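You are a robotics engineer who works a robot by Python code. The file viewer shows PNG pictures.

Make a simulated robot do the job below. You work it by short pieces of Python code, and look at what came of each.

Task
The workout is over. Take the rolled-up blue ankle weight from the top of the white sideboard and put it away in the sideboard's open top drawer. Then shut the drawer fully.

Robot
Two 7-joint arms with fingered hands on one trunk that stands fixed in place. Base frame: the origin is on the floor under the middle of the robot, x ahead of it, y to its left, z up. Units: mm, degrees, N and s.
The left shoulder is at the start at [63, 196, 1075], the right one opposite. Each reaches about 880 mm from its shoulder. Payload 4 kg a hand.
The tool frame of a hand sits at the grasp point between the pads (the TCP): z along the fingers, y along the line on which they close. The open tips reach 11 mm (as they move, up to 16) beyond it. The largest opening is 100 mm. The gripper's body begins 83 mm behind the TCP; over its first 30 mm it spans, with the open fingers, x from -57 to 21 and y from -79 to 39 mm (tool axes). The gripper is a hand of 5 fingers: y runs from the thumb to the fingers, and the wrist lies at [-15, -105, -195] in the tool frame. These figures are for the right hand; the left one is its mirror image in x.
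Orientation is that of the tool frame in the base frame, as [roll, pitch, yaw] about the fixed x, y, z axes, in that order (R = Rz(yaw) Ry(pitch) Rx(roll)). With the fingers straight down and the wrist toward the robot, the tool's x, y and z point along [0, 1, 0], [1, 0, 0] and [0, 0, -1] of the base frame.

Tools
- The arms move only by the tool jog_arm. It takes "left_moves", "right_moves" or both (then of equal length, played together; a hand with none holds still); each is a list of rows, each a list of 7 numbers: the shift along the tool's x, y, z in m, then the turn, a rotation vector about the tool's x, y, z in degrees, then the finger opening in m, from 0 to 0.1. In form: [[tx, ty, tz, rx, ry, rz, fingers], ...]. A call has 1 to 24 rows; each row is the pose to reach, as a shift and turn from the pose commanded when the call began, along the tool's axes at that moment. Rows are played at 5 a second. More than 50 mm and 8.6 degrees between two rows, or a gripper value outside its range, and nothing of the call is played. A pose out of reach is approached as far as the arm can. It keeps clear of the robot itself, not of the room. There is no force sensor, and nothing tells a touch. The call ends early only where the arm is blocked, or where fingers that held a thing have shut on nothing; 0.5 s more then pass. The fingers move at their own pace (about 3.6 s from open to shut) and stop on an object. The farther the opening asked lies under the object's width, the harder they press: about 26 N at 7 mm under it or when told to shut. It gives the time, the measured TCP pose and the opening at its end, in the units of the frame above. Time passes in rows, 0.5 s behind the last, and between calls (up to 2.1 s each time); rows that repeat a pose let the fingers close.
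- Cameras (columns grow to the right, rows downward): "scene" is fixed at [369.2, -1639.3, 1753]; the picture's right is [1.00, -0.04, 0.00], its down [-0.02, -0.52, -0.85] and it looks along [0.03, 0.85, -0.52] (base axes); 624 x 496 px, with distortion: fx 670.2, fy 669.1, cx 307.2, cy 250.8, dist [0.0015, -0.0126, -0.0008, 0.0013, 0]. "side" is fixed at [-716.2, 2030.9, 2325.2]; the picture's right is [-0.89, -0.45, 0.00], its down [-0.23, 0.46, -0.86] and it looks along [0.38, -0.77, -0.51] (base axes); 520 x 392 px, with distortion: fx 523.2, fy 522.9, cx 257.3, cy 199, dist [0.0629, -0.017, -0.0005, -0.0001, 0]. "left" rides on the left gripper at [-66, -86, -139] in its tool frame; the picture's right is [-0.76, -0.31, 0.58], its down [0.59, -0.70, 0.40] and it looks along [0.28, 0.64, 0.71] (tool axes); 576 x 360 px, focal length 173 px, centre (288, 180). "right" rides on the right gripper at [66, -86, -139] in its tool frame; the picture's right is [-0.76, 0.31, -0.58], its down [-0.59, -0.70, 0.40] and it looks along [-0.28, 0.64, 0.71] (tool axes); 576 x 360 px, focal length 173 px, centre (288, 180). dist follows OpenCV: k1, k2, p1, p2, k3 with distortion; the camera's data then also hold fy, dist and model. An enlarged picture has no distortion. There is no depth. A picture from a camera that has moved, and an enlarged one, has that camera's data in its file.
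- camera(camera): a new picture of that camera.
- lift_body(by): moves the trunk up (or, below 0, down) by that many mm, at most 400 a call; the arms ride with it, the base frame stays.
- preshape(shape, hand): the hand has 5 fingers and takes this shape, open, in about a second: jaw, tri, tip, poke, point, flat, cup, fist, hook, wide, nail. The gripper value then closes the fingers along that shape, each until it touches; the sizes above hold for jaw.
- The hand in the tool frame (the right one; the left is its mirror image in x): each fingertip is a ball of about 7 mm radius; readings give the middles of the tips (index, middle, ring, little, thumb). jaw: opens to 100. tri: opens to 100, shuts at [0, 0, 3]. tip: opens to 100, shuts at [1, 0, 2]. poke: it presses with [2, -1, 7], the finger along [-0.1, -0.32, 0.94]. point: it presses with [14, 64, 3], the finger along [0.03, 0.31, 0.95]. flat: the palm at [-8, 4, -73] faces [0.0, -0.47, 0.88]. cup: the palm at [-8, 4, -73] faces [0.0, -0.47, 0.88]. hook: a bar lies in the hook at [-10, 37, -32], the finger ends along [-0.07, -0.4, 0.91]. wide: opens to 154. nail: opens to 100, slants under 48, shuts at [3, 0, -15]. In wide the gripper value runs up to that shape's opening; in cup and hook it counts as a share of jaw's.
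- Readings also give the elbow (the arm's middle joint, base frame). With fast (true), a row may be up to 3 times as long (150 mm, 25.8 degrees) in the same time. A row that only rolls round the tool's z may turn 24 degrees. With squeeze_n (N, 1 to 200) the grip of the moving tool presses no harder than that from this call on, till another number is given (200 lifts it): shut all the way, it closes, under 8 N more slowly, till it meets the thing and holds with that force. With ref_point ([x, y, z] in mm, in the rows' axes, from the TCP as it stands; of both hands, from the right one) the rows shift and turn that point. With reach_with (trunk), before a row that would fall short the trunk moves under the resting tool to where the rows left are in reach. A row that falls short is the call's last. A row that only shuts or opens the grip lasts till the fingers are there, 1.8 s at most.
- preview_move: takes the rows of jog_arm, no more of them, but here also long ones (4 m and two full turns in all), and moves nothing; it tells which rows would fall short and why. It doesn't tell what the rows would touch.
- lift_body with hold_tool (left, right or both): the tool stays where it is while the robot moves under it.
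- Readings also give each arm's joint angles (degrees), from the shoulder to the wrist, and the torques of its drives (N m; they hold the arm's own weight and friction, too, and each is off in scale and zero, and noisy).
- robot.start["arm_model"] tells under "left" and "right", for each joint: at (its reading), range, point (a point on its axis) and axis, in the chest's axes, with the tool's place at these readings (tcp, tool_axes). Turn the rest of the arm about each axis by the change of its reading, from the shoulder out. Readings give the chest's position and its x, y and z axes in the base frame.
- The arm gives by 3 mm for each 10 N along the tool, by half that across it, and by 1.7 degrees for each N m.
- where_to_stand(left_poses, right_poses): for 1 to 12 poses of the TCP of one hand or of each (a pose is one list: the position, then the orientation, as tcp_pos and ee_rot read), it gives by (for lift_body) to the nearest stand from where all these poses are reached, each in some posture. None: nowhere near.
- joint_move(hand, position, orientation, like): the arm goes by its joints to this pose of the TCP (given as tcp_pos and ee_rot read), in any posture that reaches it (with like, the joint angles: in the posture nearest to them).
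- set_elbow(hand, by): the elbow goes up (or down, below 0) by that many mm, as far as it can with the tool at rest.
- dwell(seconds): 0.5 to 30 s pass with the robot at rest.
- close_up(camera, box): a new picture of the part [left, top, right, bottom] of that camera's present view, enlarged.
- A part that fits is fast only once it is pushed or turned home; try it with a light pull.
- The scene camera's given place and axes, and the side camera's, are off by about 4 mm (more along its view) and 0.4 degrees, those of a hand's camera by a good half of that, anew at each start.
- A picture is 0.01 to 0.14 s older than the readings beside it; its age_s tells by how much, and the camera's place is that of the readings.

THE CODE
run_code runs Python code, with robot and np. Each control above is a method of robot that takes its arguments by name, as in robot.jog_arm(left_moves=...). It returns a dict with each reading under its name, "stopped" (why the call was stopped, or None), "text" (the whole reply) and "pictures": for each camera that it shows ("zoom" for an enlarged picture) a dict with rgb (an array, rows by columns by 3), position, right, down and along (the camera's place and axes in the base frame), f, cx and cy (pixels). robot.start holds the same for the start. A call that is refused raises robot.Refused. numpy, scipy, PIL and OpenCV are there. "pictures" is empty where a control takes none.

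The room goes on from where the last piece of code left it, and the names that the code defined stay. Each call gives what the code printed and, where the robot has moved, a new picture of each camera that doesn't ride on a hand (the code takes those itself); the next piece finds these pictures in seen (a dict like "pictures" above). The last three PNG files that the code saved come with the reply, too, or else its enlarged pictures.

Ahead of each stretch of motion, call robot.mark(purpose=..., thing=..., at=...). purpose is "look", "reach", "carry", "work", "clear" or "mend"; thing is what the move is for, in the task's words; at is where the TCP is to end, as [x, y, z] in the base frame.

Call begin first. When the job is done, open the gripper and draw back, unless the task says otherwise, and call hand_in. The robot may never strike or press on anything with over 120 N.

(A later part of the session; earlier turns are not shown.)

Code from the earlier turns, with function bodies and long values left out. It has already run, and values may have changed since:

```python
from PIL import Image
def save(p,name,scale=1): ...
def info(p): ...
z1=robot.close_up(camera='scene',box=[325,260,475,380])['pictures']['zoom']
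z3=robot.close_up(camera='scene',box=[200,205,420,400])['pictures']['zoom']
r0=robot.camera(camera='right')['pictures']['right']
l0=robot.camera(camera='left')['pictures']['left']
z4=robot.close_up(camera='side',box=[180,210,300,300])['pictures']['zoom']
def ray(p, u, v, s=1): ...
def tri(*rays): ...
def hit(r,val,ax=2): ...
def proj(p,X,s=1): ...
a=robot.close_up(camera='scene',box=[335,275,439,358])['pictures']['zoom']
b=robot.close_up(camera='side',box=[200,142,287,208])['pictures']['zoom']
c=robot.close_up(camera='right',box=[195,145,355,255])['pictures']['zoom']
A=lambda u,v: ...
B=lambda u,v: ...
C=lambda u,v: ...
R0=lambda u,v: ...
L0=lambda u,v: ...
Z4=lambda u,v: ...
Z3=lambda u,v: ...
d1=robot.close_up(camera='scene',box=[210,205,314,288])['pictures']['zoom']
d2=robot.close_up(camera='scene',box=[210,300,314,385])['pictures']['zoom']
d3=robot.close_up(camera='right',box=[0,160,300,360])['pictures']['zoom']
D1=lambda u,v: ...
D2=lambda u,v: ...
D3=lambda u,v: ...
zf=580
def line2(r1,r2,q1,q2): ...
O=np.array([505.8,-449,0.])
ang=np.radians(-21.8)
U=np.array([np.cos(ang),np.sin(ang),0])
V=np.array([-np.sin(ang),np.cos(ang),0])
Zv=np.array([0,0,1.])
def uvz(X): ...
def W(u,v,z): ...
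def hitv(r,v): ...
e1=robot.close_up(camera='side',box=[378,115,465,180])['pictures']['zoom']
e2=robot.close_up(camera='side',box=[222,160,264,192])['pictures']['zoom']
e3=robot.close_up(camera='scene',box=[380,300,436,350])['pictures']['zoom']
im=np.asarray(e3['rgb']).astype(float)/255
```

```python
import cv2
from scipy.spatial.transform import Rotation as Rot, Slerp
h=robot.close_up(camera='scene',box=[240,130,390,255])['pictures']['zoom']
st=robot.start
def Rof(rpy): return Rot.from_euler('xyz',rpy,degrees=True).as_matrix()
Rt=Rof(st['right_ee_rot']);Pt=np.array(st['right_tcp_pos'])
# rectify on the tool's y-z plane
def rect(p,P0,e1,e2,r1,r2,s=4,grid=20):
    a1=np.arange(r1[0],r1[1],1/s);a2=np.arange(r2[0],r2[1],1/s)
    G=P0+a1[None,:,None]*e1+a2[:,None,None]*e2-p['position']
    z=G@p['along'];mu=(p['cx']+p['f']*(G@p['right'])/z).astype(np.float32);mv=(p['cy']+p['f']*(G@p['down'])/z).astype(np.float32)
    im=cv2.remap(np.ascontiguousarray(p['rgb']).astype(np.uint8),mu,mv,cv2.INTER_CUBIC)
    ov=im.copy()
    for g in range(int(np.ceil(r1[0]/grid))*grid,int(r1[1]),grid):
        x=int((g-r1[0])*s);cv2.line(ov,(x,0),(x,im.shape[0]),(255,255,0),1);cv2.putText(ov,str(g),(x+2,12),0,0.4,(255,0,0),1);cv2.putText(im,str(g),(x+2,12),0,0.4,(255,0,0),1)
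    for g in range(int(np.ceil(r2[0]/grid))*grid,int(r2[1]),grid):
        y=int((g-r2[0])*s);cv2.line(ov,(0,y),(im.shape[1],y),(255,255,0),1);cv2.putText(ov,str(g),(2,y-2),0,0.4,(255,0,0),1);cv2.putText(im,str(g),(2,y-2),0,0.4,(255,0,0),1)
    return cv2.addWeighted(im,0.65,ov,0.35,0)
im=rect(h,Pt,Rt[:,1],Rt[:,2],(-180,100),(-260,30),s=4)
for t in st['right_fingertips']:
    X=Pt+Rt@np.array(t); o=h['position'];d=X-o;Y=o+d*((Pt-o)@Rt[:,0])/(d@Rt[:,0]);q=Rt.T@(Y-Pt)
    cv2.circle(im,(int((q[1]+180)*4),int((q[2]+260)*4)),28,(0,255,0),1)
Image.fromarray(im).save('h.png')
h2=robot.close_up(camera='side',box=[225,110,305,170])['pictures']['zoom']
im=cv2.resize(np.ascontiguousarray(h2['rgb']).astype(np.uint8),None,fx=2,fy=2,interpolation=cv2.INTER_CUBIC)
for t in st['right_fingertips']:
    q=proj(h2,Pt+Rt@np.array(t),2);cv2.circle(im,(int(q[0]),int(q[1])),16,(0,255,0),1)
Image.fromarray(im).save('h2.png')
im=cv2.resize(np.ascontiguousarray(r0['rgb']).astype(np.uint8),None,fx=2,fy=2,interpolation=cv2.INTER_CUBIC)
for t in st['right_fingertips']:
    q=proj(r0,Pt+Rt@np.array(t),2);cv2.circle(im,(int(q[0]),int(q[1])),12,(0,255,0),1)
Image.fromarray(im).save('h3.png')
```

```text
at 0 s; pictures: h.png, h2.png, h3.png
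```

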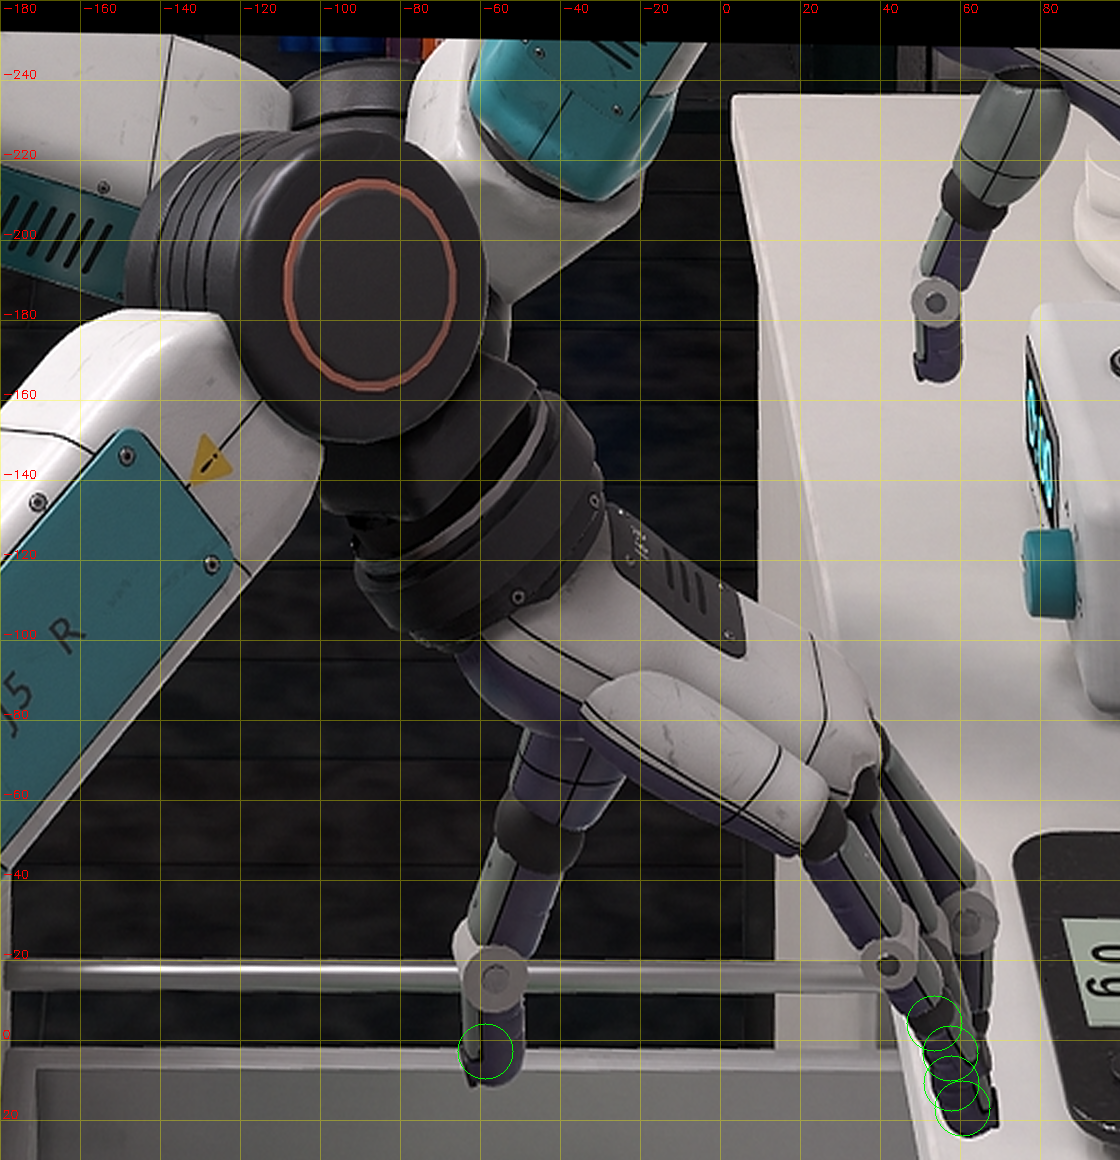

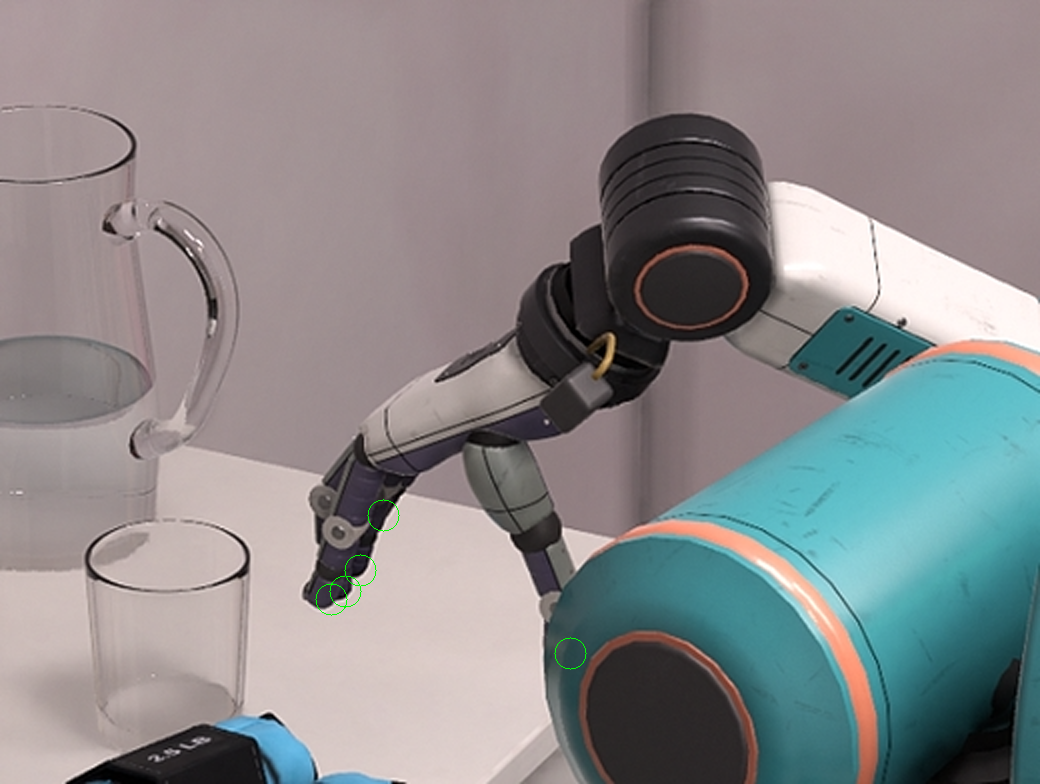

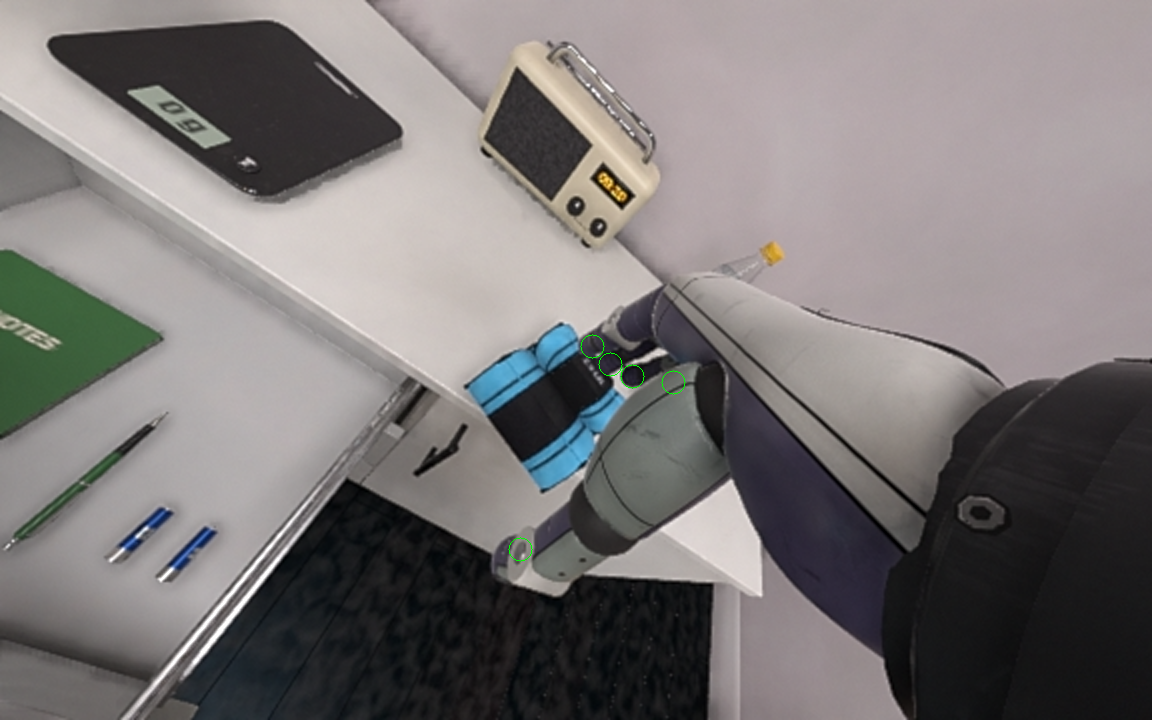

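```python
import time
def sim(handfn,T,mu_f=0.8,mu_s=0.5,lim=2.2,closed=False,snaps=12,dt=4e-4):
    P=np.array([(81,833),(128.5,855),(159.5,812),(106.3,812),(53.1,812),(0,812),(31,855),(78.5,833),(91,869),(129,863),(160,840),(164,802)])/1000.
    n=11;d=P[1:]-P[:-1];L=np.linalg.norm(d,axis=1);th=np.unwrap(np.arctan2(d[:,1],d[:,0]));x=(P[1:]+P[:-1])/2
    x=x[:,0]+1j*x[:,1]
    m=np.array([.16]*7+[.08]*4);g=np.array([.16]*7+[.004]*4)*9.81;I=m*L**2/5
    bi=[];of=[];rr=[]
    for i in range(7):
        for o,r in [(0,13),(7,12.4),(-7,12.4),(13,10.7),(-13,10.7),(17.5,8),(-17.5,8),(21,4.5),(-21,4.5)]: bi.append(i);of.append(o/1e3);rr.append(r/1e3)
    for i in range(7,11):
        for o in np.linspace(-18,18,13): bi.append(i);of.append(o/1e3);rr.append(.0015)
    nf=8
    bi=np.array(bi+[11]*nf+[12]*nf);of=np.array(of);rr=np.array(rr+[.0075]*(2*nf));N=len(bi);No=len(of)
    ok=np.triu((np.abs(bi[:,None]-bi[None,:])>1)|((bi[:,None]==10)&(bi[None,:]==11)),1)
    v=np.zeros(n,complex);w=np.zeros(n);S=np.zeros((N,N));Sg=np.zeros(No);k=6e3;kj=4e4
    op=handfn(0)[3];Fs=0;out=[];prev=None;steps=int(T/dt)
    for s in range(steps):
        t=s*dt;hu,hz,al,oc=handfn(t)
        if oc<op and Fs<26: op-=28*dt*min(1,(26-Fs)/5)
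        elif oc>op: op+=28*dt
        ey=np.exp(-1j*np.radians(al));ez=-1j*ey;c0=(hu+1j*hz)
        zz=np.linspace(3,-42,nf);inn=np.maximum(0,-17-zz)*0.25*op/100
        fc=np.r_[c0+ey*(-op/2-7.5+inn)+ez*zz,c0+ey*(op/2+7.5-inn)+ez*zz]/1e3
        e=np.exp(1j*th);c=np.r_[x[bi[:No]]+e[bi[:No]]*of,fc]
        fv=np.zeros(2,complex) if prev is None else (fc[[0,nf]]-prev)/dt;prev=fc[[0,nf]]
        if s%25==0: ii,jj=np.nonzero(ok&(np.abs(c[:,None]-c[None,:])<rr[:,None]+rr[None,:]+.004))
        F=np.zeros(13,complex);Tq=np.zeros(13);X=np.r_[x,0,0];Vv=np.r_[v,fv];Ww=np.r_[w,0,0]
        dd=c[ii]-c[jj];ds=np.abs(dd)+1e-9;nn=dd/ds;pen=np.maximum(0,rr[ii]+rr[jj]-ds);cp=c[ii]-nn*rr[ii]
        a_,b_=bi[ii],bi[jj];ra=cp-X[a_];rb=cp-X[b_];rv=(Vv[a_]+1j*Ww[a_]*ra-Vv[b_]-1j*Ww[b_]*rb)*nn.conj()
        fn=np.maximum(0,k*pen-3*rv.real*(pen>0));mu=np.where(b_>10,mu_f,mu_s)
        ft=np.clip(S[ii,jj]-k*rv.imag*dt,-mu*fn,mu*fn);S[ii,jj]=ft;f=(fn+1j*ft)*nn
        np.add.at(F,a_,f);np.add.at(F,b_,-f);np.add.at(Tq,a_,(ra.conj()*f).imag);np.add.at(Tq,b_,-(rb.conj()*f).imag)
        Fs+=(((F[12]-F[11])*np.conj(ey)).real/2-Fs)*0.05
        b0=bi[:No];pen=np.maximum(0,.799+rr[:No]-c[:No].imag);ra=c[:No]-1j*rr[:No]-x[b0];rv=v[b0]+1j*w[b0]*ra
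        fn=np.maximum(0,k*pen-5*rv.imag*(pen>0));Sg=np.clip(Sg-k*rv.real*dt,-mu_s*fn,mu_s*fn);f=Sg+1j*fn
        np.add.at(F,b0,f);np.add.at(Tq,b0,(ra.conj()*f).imag)
        hf=F[11]+F[12];F=F[:n];Tq=Tq[:n];r=e*L/2
        f=kj*((x[1:]-r[1:])-(x[:-1]+r[:-1]))+10*((v[1:]-1j*w[1:]*r[1:])-(v[:-1]+1j*w[:-1]*r[:-1]))
        F[:-1]+=f;F[1:]-=f;Tq[:-1]+=(r[:-1].conj()*f).imag;Tq[1:]+=(r[1:].conj()*f).imag
        q=th[1:]-th[:-1];tq=8*(q-np.clip(q,-lim,lim))+np.array([2e-3]*6+[1e-4]*4)*(w[1:]-w[:-1]);Tq[:-1]+=tq;Tq[1:]-=tq
        v+=dt*((F-1j*g)/m-2*v);w+=dt*(Tq/I-2*w);x+=v*dt;th+=w*dt
        if s%(steps//snaps)==steps//snaps-1: out.append((t,c.copy(),op,Fs,hf))
    ims=[]
    for t,c,op,Fs,hf in out[:snaps]:
        im=np.full((260,260,3),255,np.uint8)
        for cc,r,b_ in zip(c,rr,bi): cv2.circle(im,(int((cc.real*1e3+30)*16),int((1045-cc.imag*1e3)*16)),int(r*16e3),(200,0,0) if b_>10 else (0,0,0) if b_>6 else (0,120+b_%2*70,255),-1,cv2.LINE_AA,4)
        cv2.line(im,(0,246),(260,246),(0,0,0));cv2.line(im,(30,246),(30,260),(0,0,0));cv2.putText(im,'t%.1f op%.0f F%.0f %.0f,%.0f'%(t,op,Fs,hf.real,hf.imag),(2,12),0,.4,(0,0,0));ims.append(im)
    return np.vstack([np.hstack(ims[i:i+6]) for i in range(0,snaps,6)])
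def kf(K):
    K=np.array(K,float);return lambda t:[np.interp(t,K[:,0],K[:,i]) for i in (1,2,3)]+[K[np.searchsorted(K[:,0],t,'right')-1,4]]
t0=time.time()
K=[(0,125,870,18,92),(.8,125,834,18,0),(2.8,130,834,18,0),(4.2,100,975,10,0),(4.8,60,975,10,0),(5.2,60,935,10,0),(6,100,900,10,0),(7,130,836,18,85),(8.2,130,836,18,85),(9,130,900,18,85)]
Image.fromarray(sim(kf(K),9.6)).save('s1.png');print(time.time()-t0)
```

```text
Traceback (most recent call last):
  File "code8", line 54, in <module>
    Image.fromarray(sim(kf(K),9.6)).save('s1.png');print(time.time()-t0)
                    ~~~^^^^^^^^^^^
  File "code8", line 47, in sim
    for cc,r,b_ in zip(c,rr,bi): cv2.circle(im,(int((cc.real*1e3+30)*16),int((1045-cc.imag*1e3)*16)),int(r*16e3),(200,0,0) if b_>10 else (0,0,0) if b_>6 else (0,120+b_%2*70,255),-1,cv2.LINE_AA,4)
                                 ~~~~~~~~~~^^^^^^^^^^^^^^^^^^^^^^^^^^^^^^^^^^^^^^^^^^^^^^^^^^^^^^^^^^^^^^^^^^^^^^^^^^^^^^^^^^^^^^^^^^^^^^^^^^^^^^^^^^^^^^^^^^^^^^^^^^^^^^^^^^^^^^^^^^^^^^^^^^^^^^^^
cv2.error: OpenCV(4.12.0) :-1: error: (-5:Bad argument) in function 'circle'
> Overload resolution failed:
>  - Scalar value for argument 'color' is not numeric
>  - Scalar value for argument 'color' is not numeric
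at 0 s; pictures: none, as the robot has not moved
```

```python
_circ=cv2.circle
cv2.circle=lambda im,c,r,col,*a_:_circ(im,c,r,tuple(int(q) for q in col),*a_)
t0=time.time()
Image.fromarray(sim(kf(K),9.6)).save('s1.png');print(time.time()-t0)
```

```text
4.294909954071045
at 0 s; pictures: s1.png
```

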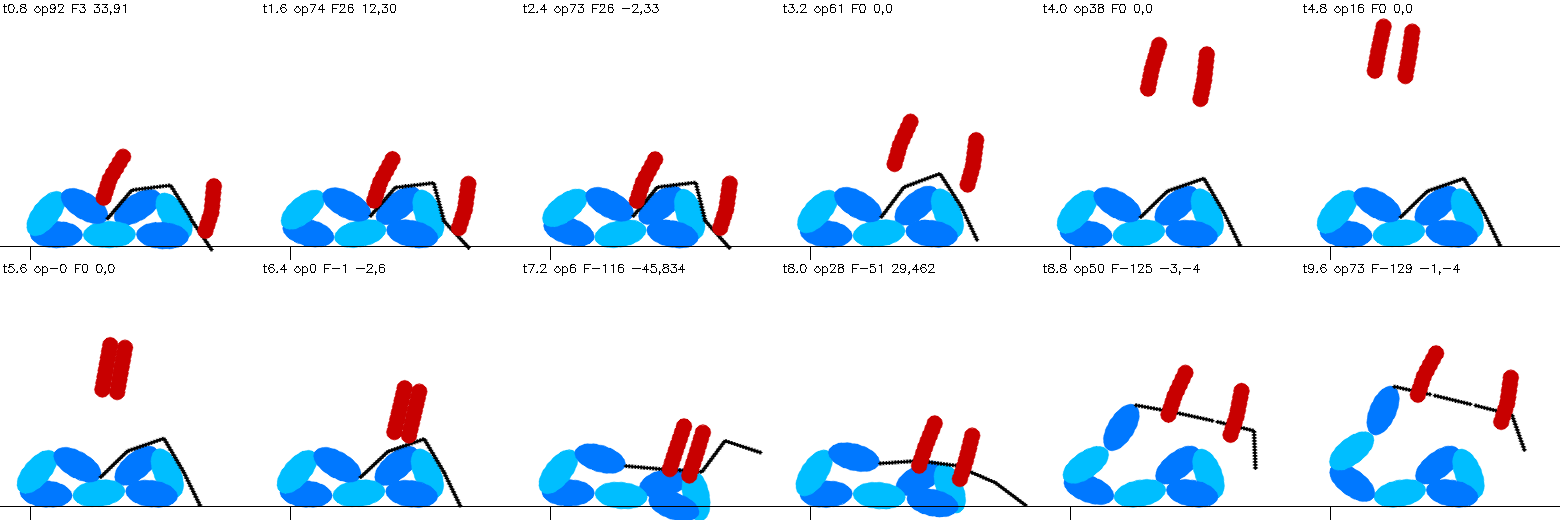

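```python
def sim(handfn,T,mu_f=1.0,mu_s=0.7,lim=2.2,shape='ell',snaps=6,dt=4e-4,Fmax=26,nostrap=False,neg=2.2,wide=False,tsn=None,edge=0.):
    P=np.array([(80.5,832.5),(128.5,855),(159.5,812),(106.3,812),(53.1,812),(0,812),(31,855),(79,832.5),(91,869),(129,864),(160,840),(164,802)])/1000.
    n=11;d=P[1:]-P[:-1];L=np.linalg.norm(d,axis=1);th=np.unwrap(np.arctan2(d[:,1],d[:,0]));x=(P[1:]+P[:-1])/2
    x=x[:,0]+1j*x[:,1]
    m=np.array([.16]*7+[.06]*4);g=np.array([.16]*7+[.008]*4)*9.81;I=m*L**2/5
    bi=[];of=[];rr=[]
    if shape=='ell': sh=[(0,13),(7,12.4),(-7,12.4),(13,10.7),(-13,10.7),(17.5,8.3),(-17.5,8.3),(20,6.3),(-20,6.3)]
    elif shape=='box': sh=[(o,11) for o in (-10,-5,0,5,10)]+[(sx*o+1j*sy*q,r) for sx in(-1,1) for sy in(-1,1) for o,q,r in((15,5,6),(18,8,3))]
    else: sh=[(o,12) for o in (-12,-8,-4,0,4,8,12)]
    zt=.812-sh[0][1]/1e3
    for i in range(7):
        for o,r in sh: bi.append(i);of.append(o/1e3);rr.append(r/1e3)
    for i in range(7,11):
        for o in np.linspace(-18,18,15): bi.append(i);of.append(o/1e3);rr.append(.0015)
    nf=10
    bi=np.array(bi+[11]*nf+[12]*nf);of=np.array(of);rr=np.array(rr+[.0075]*(2*nf));N=len(bi);No=len(of)
    ok=np.triu((np.abs(bi[:,None]-bi[None,:])>1)|((bi[:,None]==10)&(bi[None,:]==11)),1)
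    if nostrap: ok&=~((bi[:,None]>6)&(bi[None,:]==12))
    v=np.zeros(n,complex);w=np.zeros(n);S=np.zeros((N,N));Sg=np.zeros(No);k=8e3;kj=4e4
    op=handfn(0)[3];Fs=0;out=[];prev=None;steps=int(T/dt);give=0
    sn=set(int(q/dt)-1 for q in (tsn if tsn is not None else np.linspace(0,T,snaps+1)[1:]))
    for s in range(steps):
        t=s*dt;hu,hz,al,oc=handfn(t)
        if oc<op and Fs<Fmax: op-=28*dt*min(1,(Fmax-Fs)/5)
        elif oc>op: op+=28*dt
        ey=np.exp(-1j*np.radians(al));ez=-1j*ey;c0=(hu+1j*hz)+give
        zz=np.linspace(3,-48,nf);inn=np.maximum(0,-17-zz)*0.3*op/100+(3-zz)*max(0,op-100)/54*0.4
        fc=np.r_[c0+ey*(-op/2-7.5+inn)+ez*zz,c0+ey*(op/2+7.5-inn)+ez*zz]/1e3
        e=np.exp(1j*th);c=np.r_[x[bi[:No]]+e[bi[:No]]*of,fc]
        fv=np.zeros(2,complex) if prev is None else (fc[[0,nf]]-prev)/dt;prev=fc[[0,nf]]
        if s%25==0: ii,jj=np.nonzero(ok&(np.abs(c[:,None]-c[None,:])<rr[:,None]+rr[None,:]+.004))
        F=np.zeros(13,complex);Tq=np.zeros(13);X=np.r_[x,0,0];Vv=np.r_[v,fv];Ww=np.r_[w,0,0]
        dd=c[ii]-c[jj];ds=np.abs(dd)+1e-9;nn=dd/ds;pen=np.maximum(0,rr[ii]+rr[jj]-ds);cp=c[ii]-nn*rr[ii]
        a_,b_=bi[ii],bi[jj];ra=cp-X[a_];rb=cp-X[b_];rv=(Vv[a_]+1j*Ww[a_]*ra-Vv[b_]-1j*Ww[b_]*rb)*nn.conj()
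        fn=np.maximum(0,k*pen-3*rv.real*(pen>0));mu=np.where(b_>10,mu_f,mu_s)
        ft=np.clip(S[ii,jj]-k*rv.imag*dt,-mu*fn,mu*fn);S[ii,jj]=ft;f=(fn+1j*ft)*nn
        np.add.at(F,a_,f);np.add.at(F,b_,-f);np.add.at(Tq,a_,(ra.conj()*f).imag);np.add.at(Tq,b_,-(rb.conj()*f).imag)
        Fs+=(((F[12]-F[11])*np.conj(ey)).real/2-Fs)*0.05
        b0=bi[:No];pen=np.maximum(0,zt+rr[:No]-c[:No].imag);ra=c[:No]-1j*rr[:No]-x[b0];rv=v[b0]+1j*w[b0]*ra
        fn=np.maximum(0,k*pen-5*rv.imag*(pen>0));Sg=np.clip(Sg-k*rv.real*dt,-mu_s*fn,mu_s*fn);f=Sg+1j*fn
        np.add.at(F,b0,f);np.add.at(Tq,b0,(ra.conj()*f).imag)
        hf=F[11]+F[12];give+=(hf.real*.2+1j*hf.imag*.3-give)*dt/0.08;F=F[:n];Tq=Tq[:n];r=e*L/2
        f=kj*((x[1:]-r[1:])-(x[:-1]+r[:-1]))+10*((v[1:]-1j*w[1:]*r[1:])-(v[:-1]+1j*w[:-1]*r[:-1]))
        F[:-1]+=f;F[1:]-=f;Tq[:-1]+=(r[:-1].conj()*f).imag;Tq[1:]+=(r[1:].conj()*f).imag
        q=th[1:]-th[:-1];tq=8*(q-np.clip(q,-lim,np.array([neg]*6+[2.2]*4)))+np.array([2e-3]*6+[1e-4]*4)*(w[1:]-w[:-1]);Tq[:-1]+=tq;Tq[1:]-=tq
        v+=dt*((F-1j*g)/m-2*v);w+=dt*(Tq/I-2*w);x+=v*dt;th+=w*dt
        if s in sn: out.append((t,c.copy(),op,Fs,hf))
    ims=[]
    for t,c,op,Fs,hf in out:
        im=np.full((260,260,3),255,np.uint8)
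        for cc,r,b_ in zip(c,rr,bi): cv2.circle(im,(int((cc.real*1e3+30)*16),int((1045-cc.imag*1e3)*16)),int(r*16e3),(200,0,0) if b_>10 else (0,0,0) if b_>6 else (0,120+b_%2*70,255),-1,cv2.LINE_AA,4)
        cv2.line(im,(0,246),(260,246),(0,0,0));cv2.line(im,(30,246),(30,260),(0,0,0));cv2.putText(im,'t%.1f op%.0f F%.0f %.0f,%.0f'%(t,op,Fs,hf.real,hf.imag),(2,12),0,.4,(0,0,0));ims.append(im)
    return np.vstack([np.hstack(ims[i:i+6]) for i in range(0,len(ims),6)]),(x[:7].imag.min()>.83,round(op))
def kf(K):
    K=np.array(K,float);ts=np.arange(0,K[-1,0]+3,4e-4);M=np.stack([np.interp(ts,K[:,0],K[:,i]) for i in (1,2,3)]+[K[np.searchsorted(K[:,0],ts,'right')-1,4]],1).tolist()
    return lambda t:M[int(round(t/4e-4))]
def grasp(tu,tz,al,op,du=0):
    ey=np.exp(-1j*np.radians(al));c=tu+1j*tz+ey*(op/2+7.5)+1j*ey*3
    return [(0,c.real,c.imag+35,al,op),(.6,c.real,c.imag,al,0),(2.2,c.real+du,c.imag,al,0),(3.6,c.real-20,c.imag+150,al/2,0),(4,c.real-20,c.imag+150,al/2,0)]
t0=time.time();ims=[]
for shape in('ell','box','cap'):
  for tz in (850,844):
    im,res=sim(kf(grasp(77,tz,17,92)),4,shape=shape,tsn=[.1,.6,1.2,2.2,2.8,4]);ims.append(im);print(shape,tz,res)
Image.fromarray(np.vstack(ims)).save('s1.png');print(time.time()-t0)
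import os;print(os.cpu_count())
```

```text
ell 850 (np.False_, 17)
ell 844 (np.False_, 19)
box 850 (np.False_, 22)
box 844 (np.False_, 24)
cap 850 (np.False_, 18)
cap 844 (np.False_, 23)
10.845120429992676
2
at 0 s; pictures: s1.png
```

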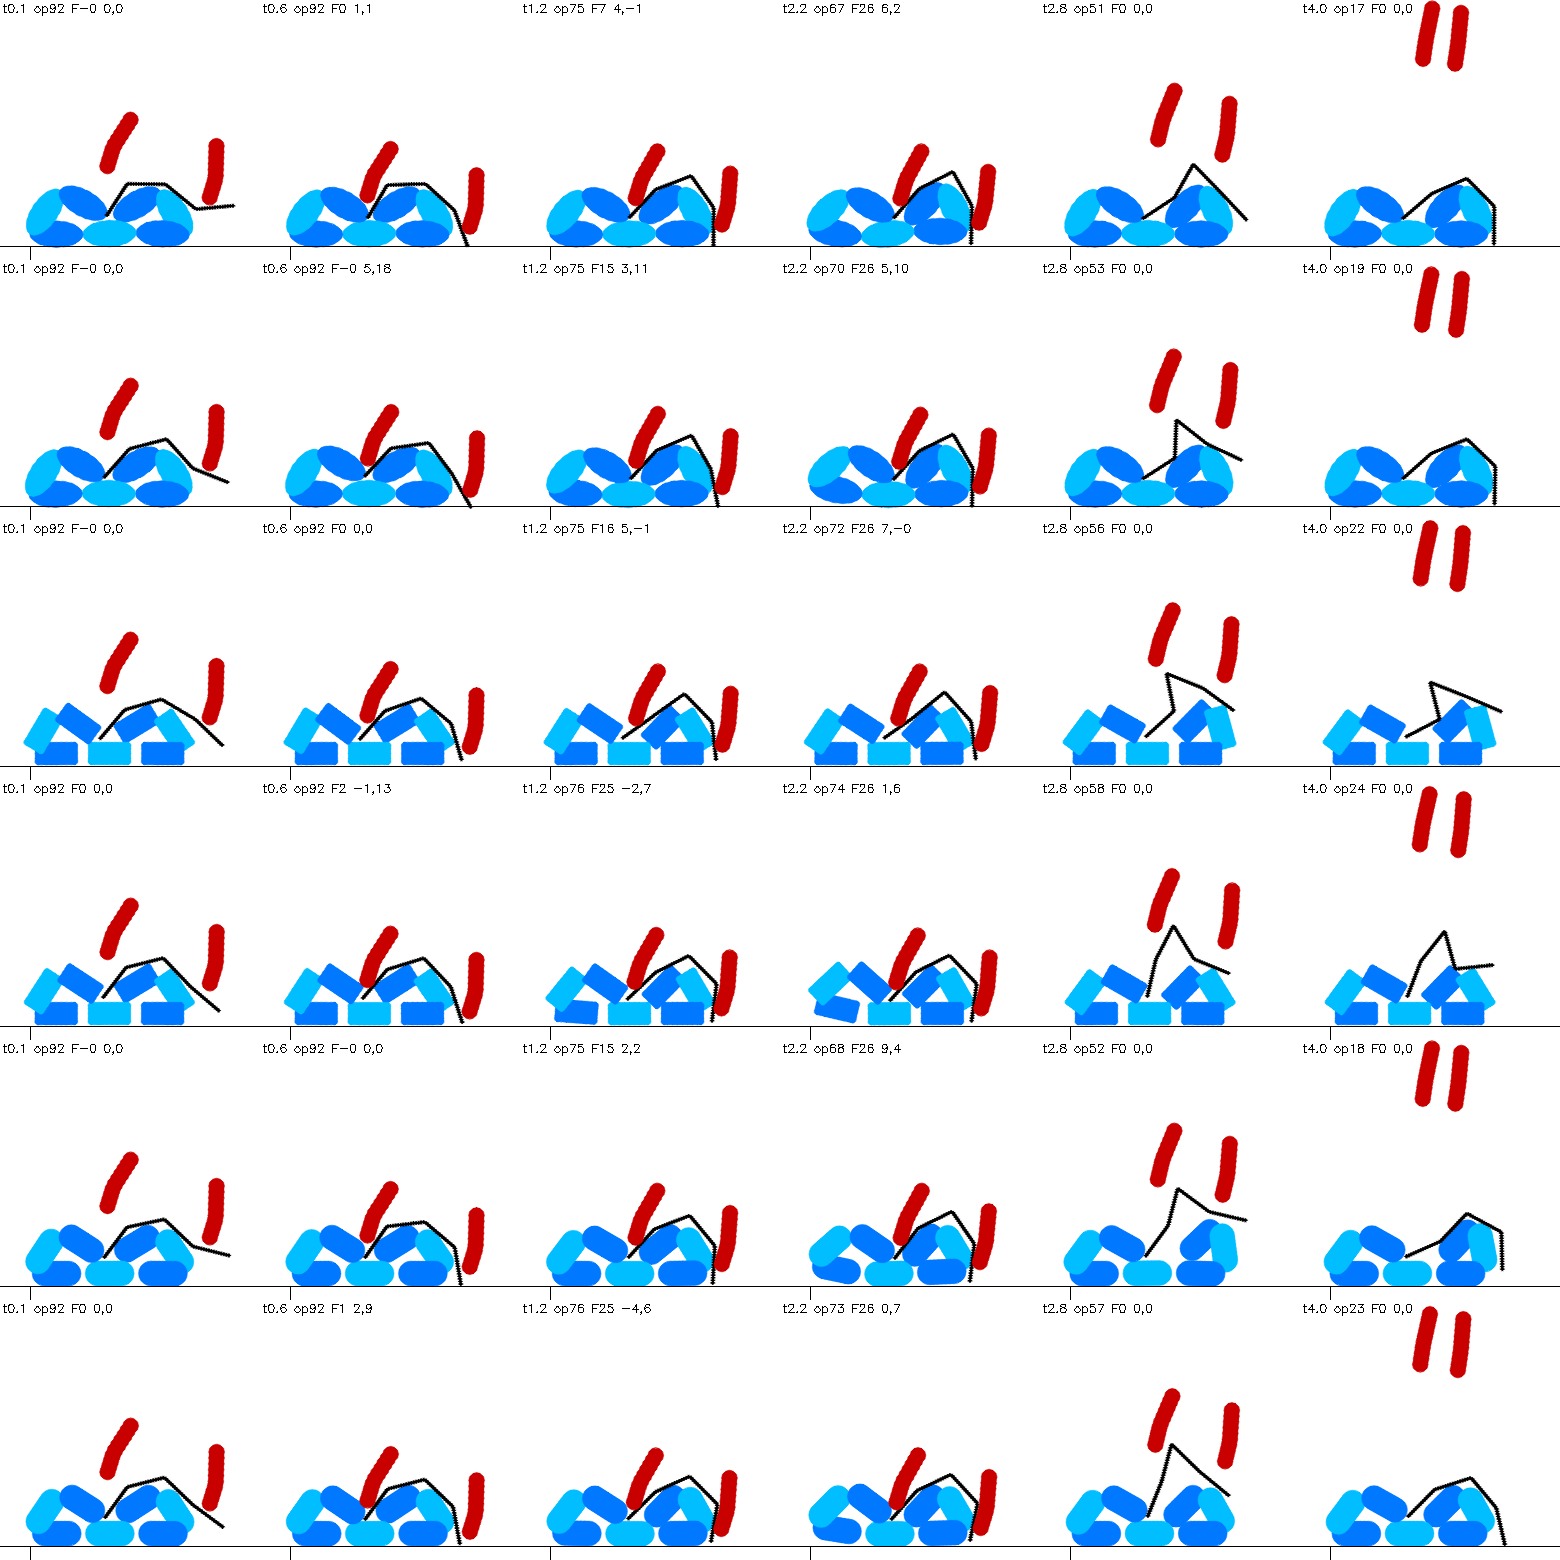

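```python
f1=robot.close_up(camera='scene',box=[318,122,358,154])['pictures']['zoom'];
f2=robot.close_up(camera='side',box=[105,282,145,312])['pictures']['zoom'];
f3=robot.close_up(camera='scene',box=[435,120,475,152])['pictures']['zoom'];
f4=robot.close_up(camera='side',box=[28,252,68,282])['pictures']['zoom'];
cv=np.zeros((1000,1248,3),np.uint8)
for p,(x,y) in zip((f1,f2,f3,f4),((0,0),(624,0),(0,500),(624,500))):
    im=p['rgb'];cv[y:y+im.shape[0],x:x+im.shape[1]]=im
Image.fromarray(cv).save('f.png')
ims=[]
def grasp2(cu,cz,al,op,du=0,dz=0,dal=0,tc=2.2):
    return [(0,cu,cz+35,al,op),(.6,cu,cz,al,0),(tc,cu+du,cz+dz,al+dal,0),(tc+1.6,cu+du+20,cz+170,(al+dal)/2,0),(tc+2,cu+du+20,cz+170,(al+dal)/2,0)]
for name,K,kw in [('F-20',grasp2(34,834,-20,88),{}),('F-30',grasp2(34,825,-30,92),{}),('F-10',grasp2(34,841,-10,82),{}),
    ('W',grasp2(80,832,0,154),{}),('Bdeep',grasp2(128,834,17,92,0,-6,-12),{}),('Bdeep2',grasp2(128,832,17,92,-15,-2,-20),{})]:
    im,res=sim(kf(K),4.2,tsn=[.6,1.2,2.2,2.7,3.2,4.2],**kw);ims.append(im);print(name,res)
Image.fromarray(np.vstack(ims)).save('s1.png')
```

```text
F-20 (np.False_, 51)
F-30 (np.False_, 53)
F-10 (np.False_, 46)
W (np.False_, 93)
Bdeep (np.False_, 16)
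Bdeep2 (np.False_, 16)
at 0 s; pictures: f.png, s1.png
```

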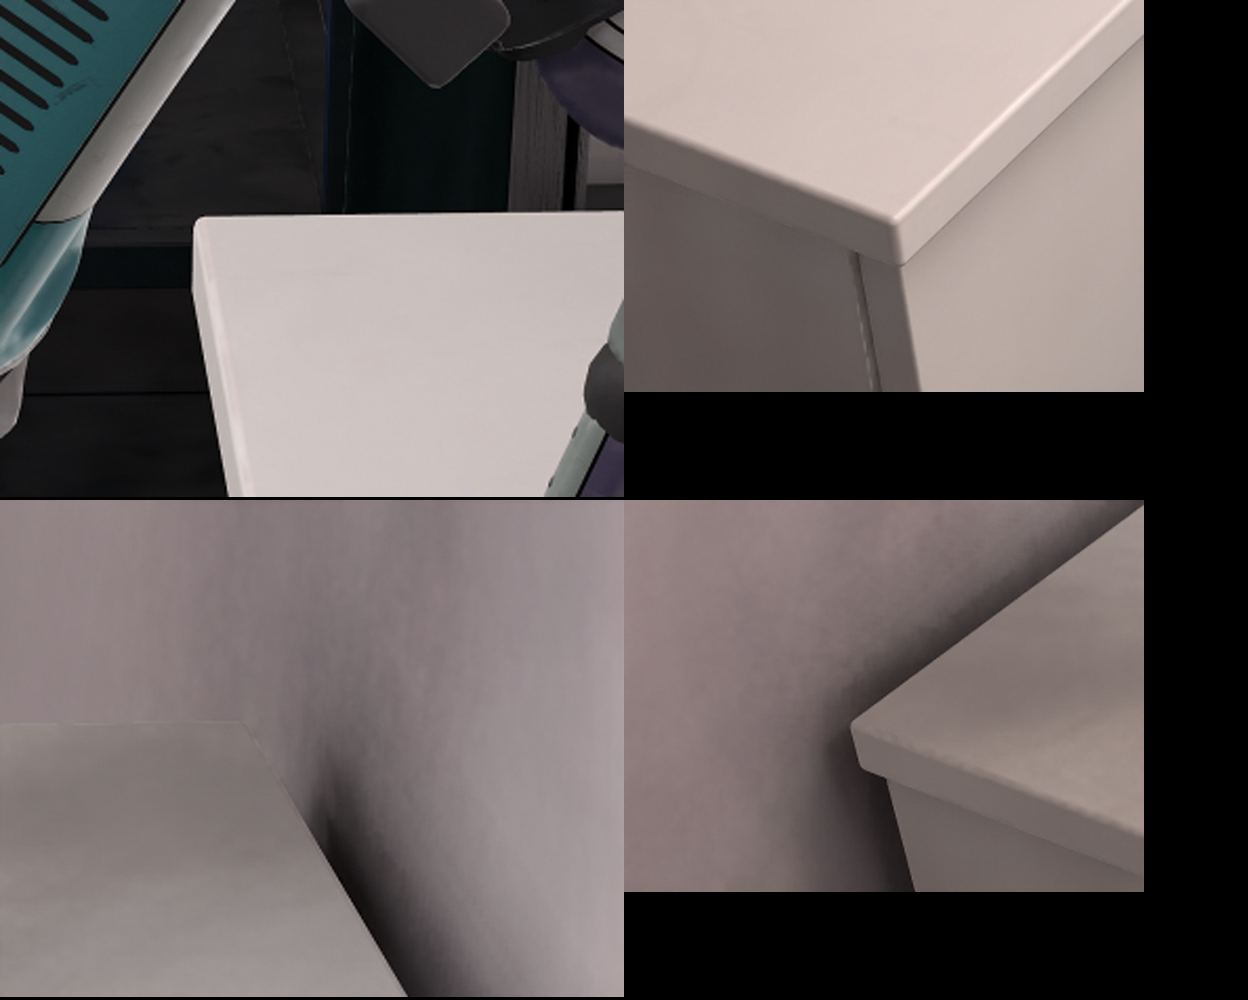

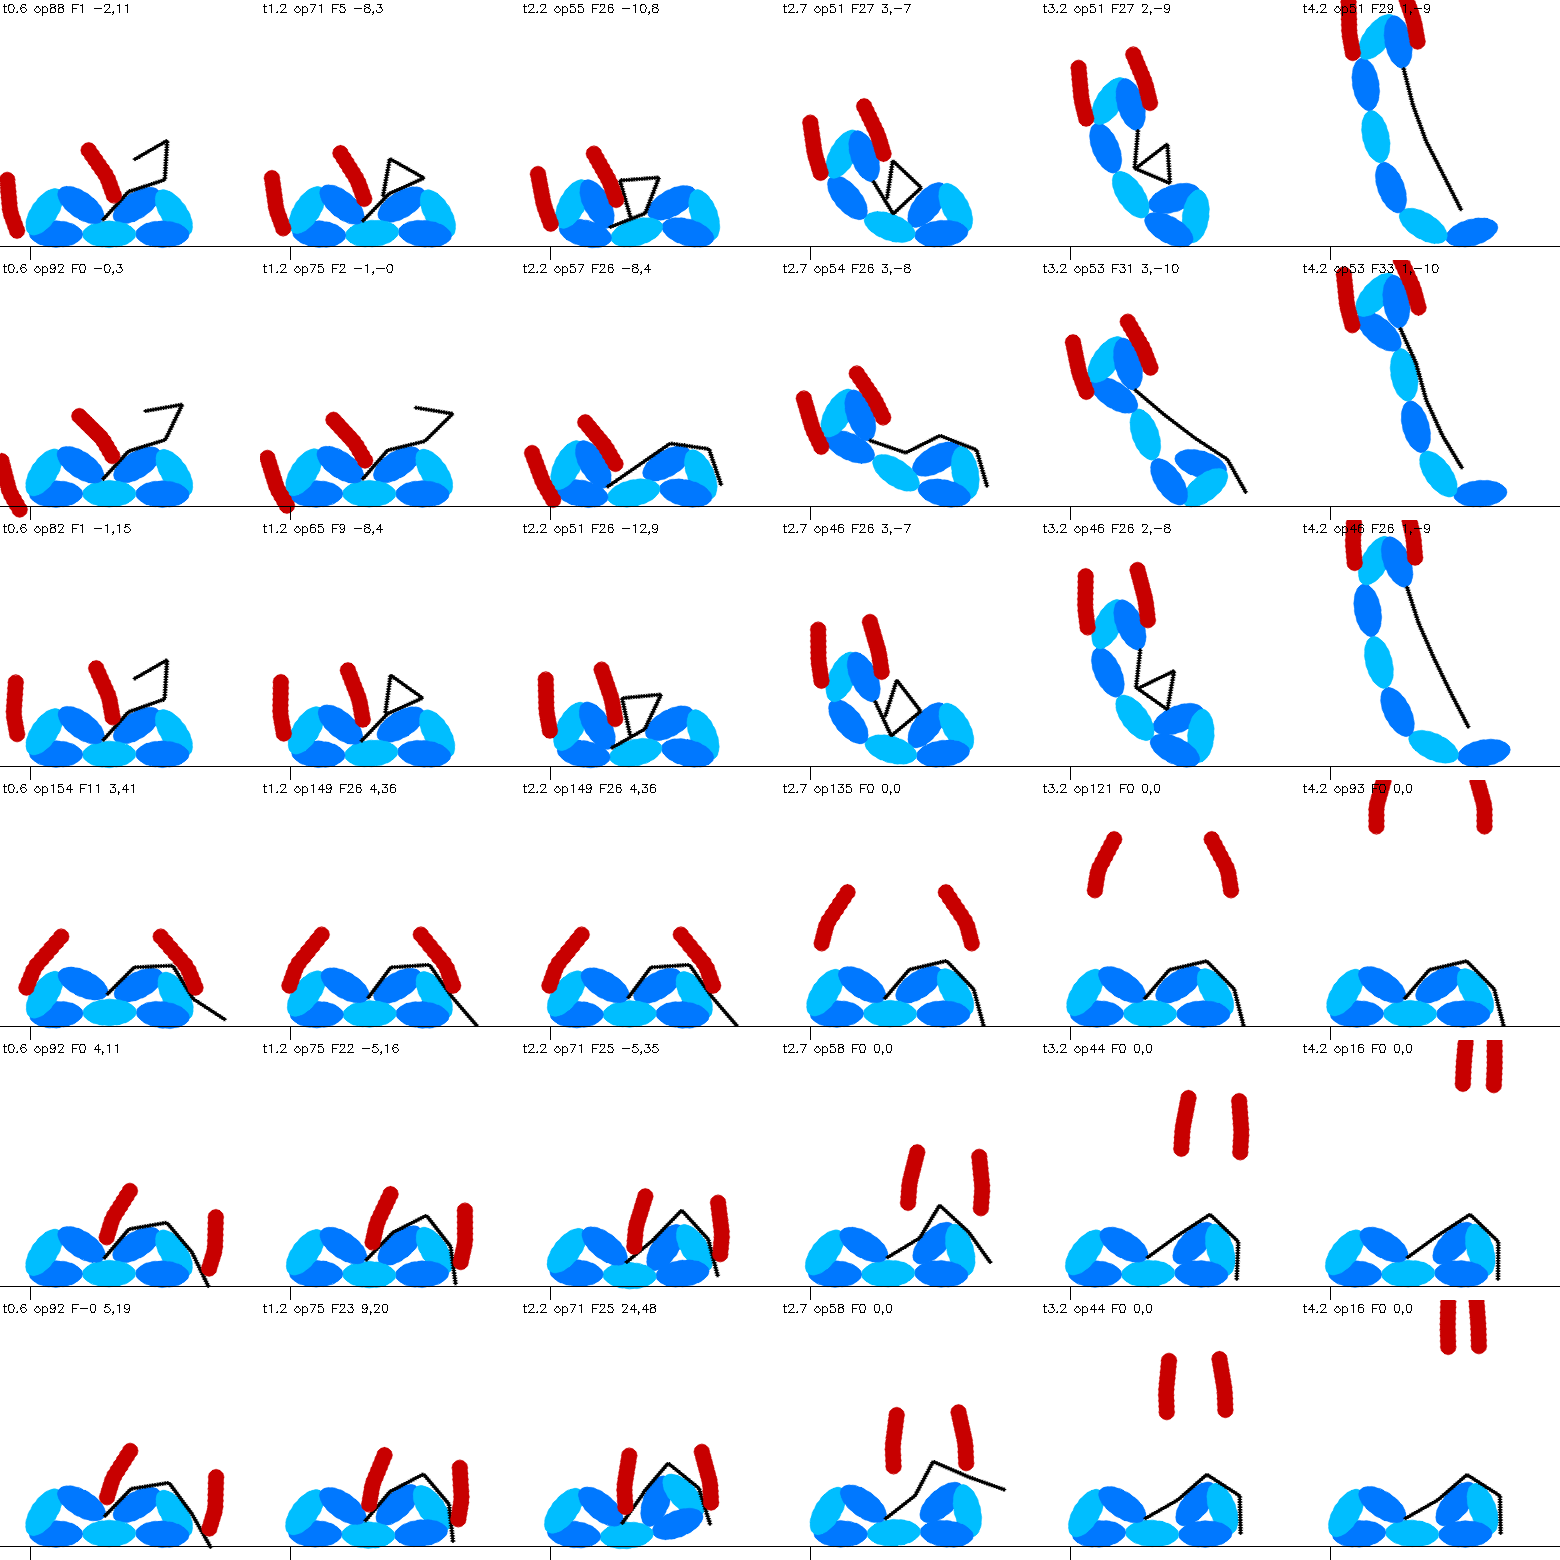

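```python
print(tri(ray(f1,196,215),ray(f2,895-624,220)), tri(ray(f3,241,721-500),ray(f4,848-624,723-500)))
print(tri(ray(f1,191,290),ray(f2,902-624,266)))
# same pair of cameras for the weight
for n,(p,q) in dict(P5=((152,668),(706,435)),P2=((1130,437),(305,407)),P6=((320,512),(668,338)),P6b=((503,120),(468,424)),P1=((830,622),(546,273)),P1b=((980,217),(341,353))).items():
    X,e=tri(A(*p),B(*q));print(n,uvz(X),e)
i1=rect(a,W(0,0,0),U,-Zv,(-20,180),(-880,-785),s=6,grid=10)
i2=rect(e2,W(0,136,0),U,-Zv,(-20,180),(-880,-785),s=6,grid=10)
Image.fromarray(np.vstack([i1,i2])).save('g.png')
```

```text
(array([551.7, 748.5, 801.3]), [1.3, 1.3]) (array([1010.1,  749.4,  801.1]), [2.7, 2.7])
(array([551.2, 749.1, 781.8]), [1.6, 1.6])
P5 [  2.7  -0.4 812.9] [2.1, 2.1]
P2 [162.2 133.1 812.8] [1.5, 1.5]
P6 [ 32.8  -0.5 856.9] [1.4, 1.4]
P6b [ 31.8 133.8 857. ] [0.2, 0.2]
P1 [128.6  -1.2 856.9] [1.4, 1.4]
P1b [128.8 134.2 857.3] [2.0, 2.0]
at 0 s; pictures: g.png
```

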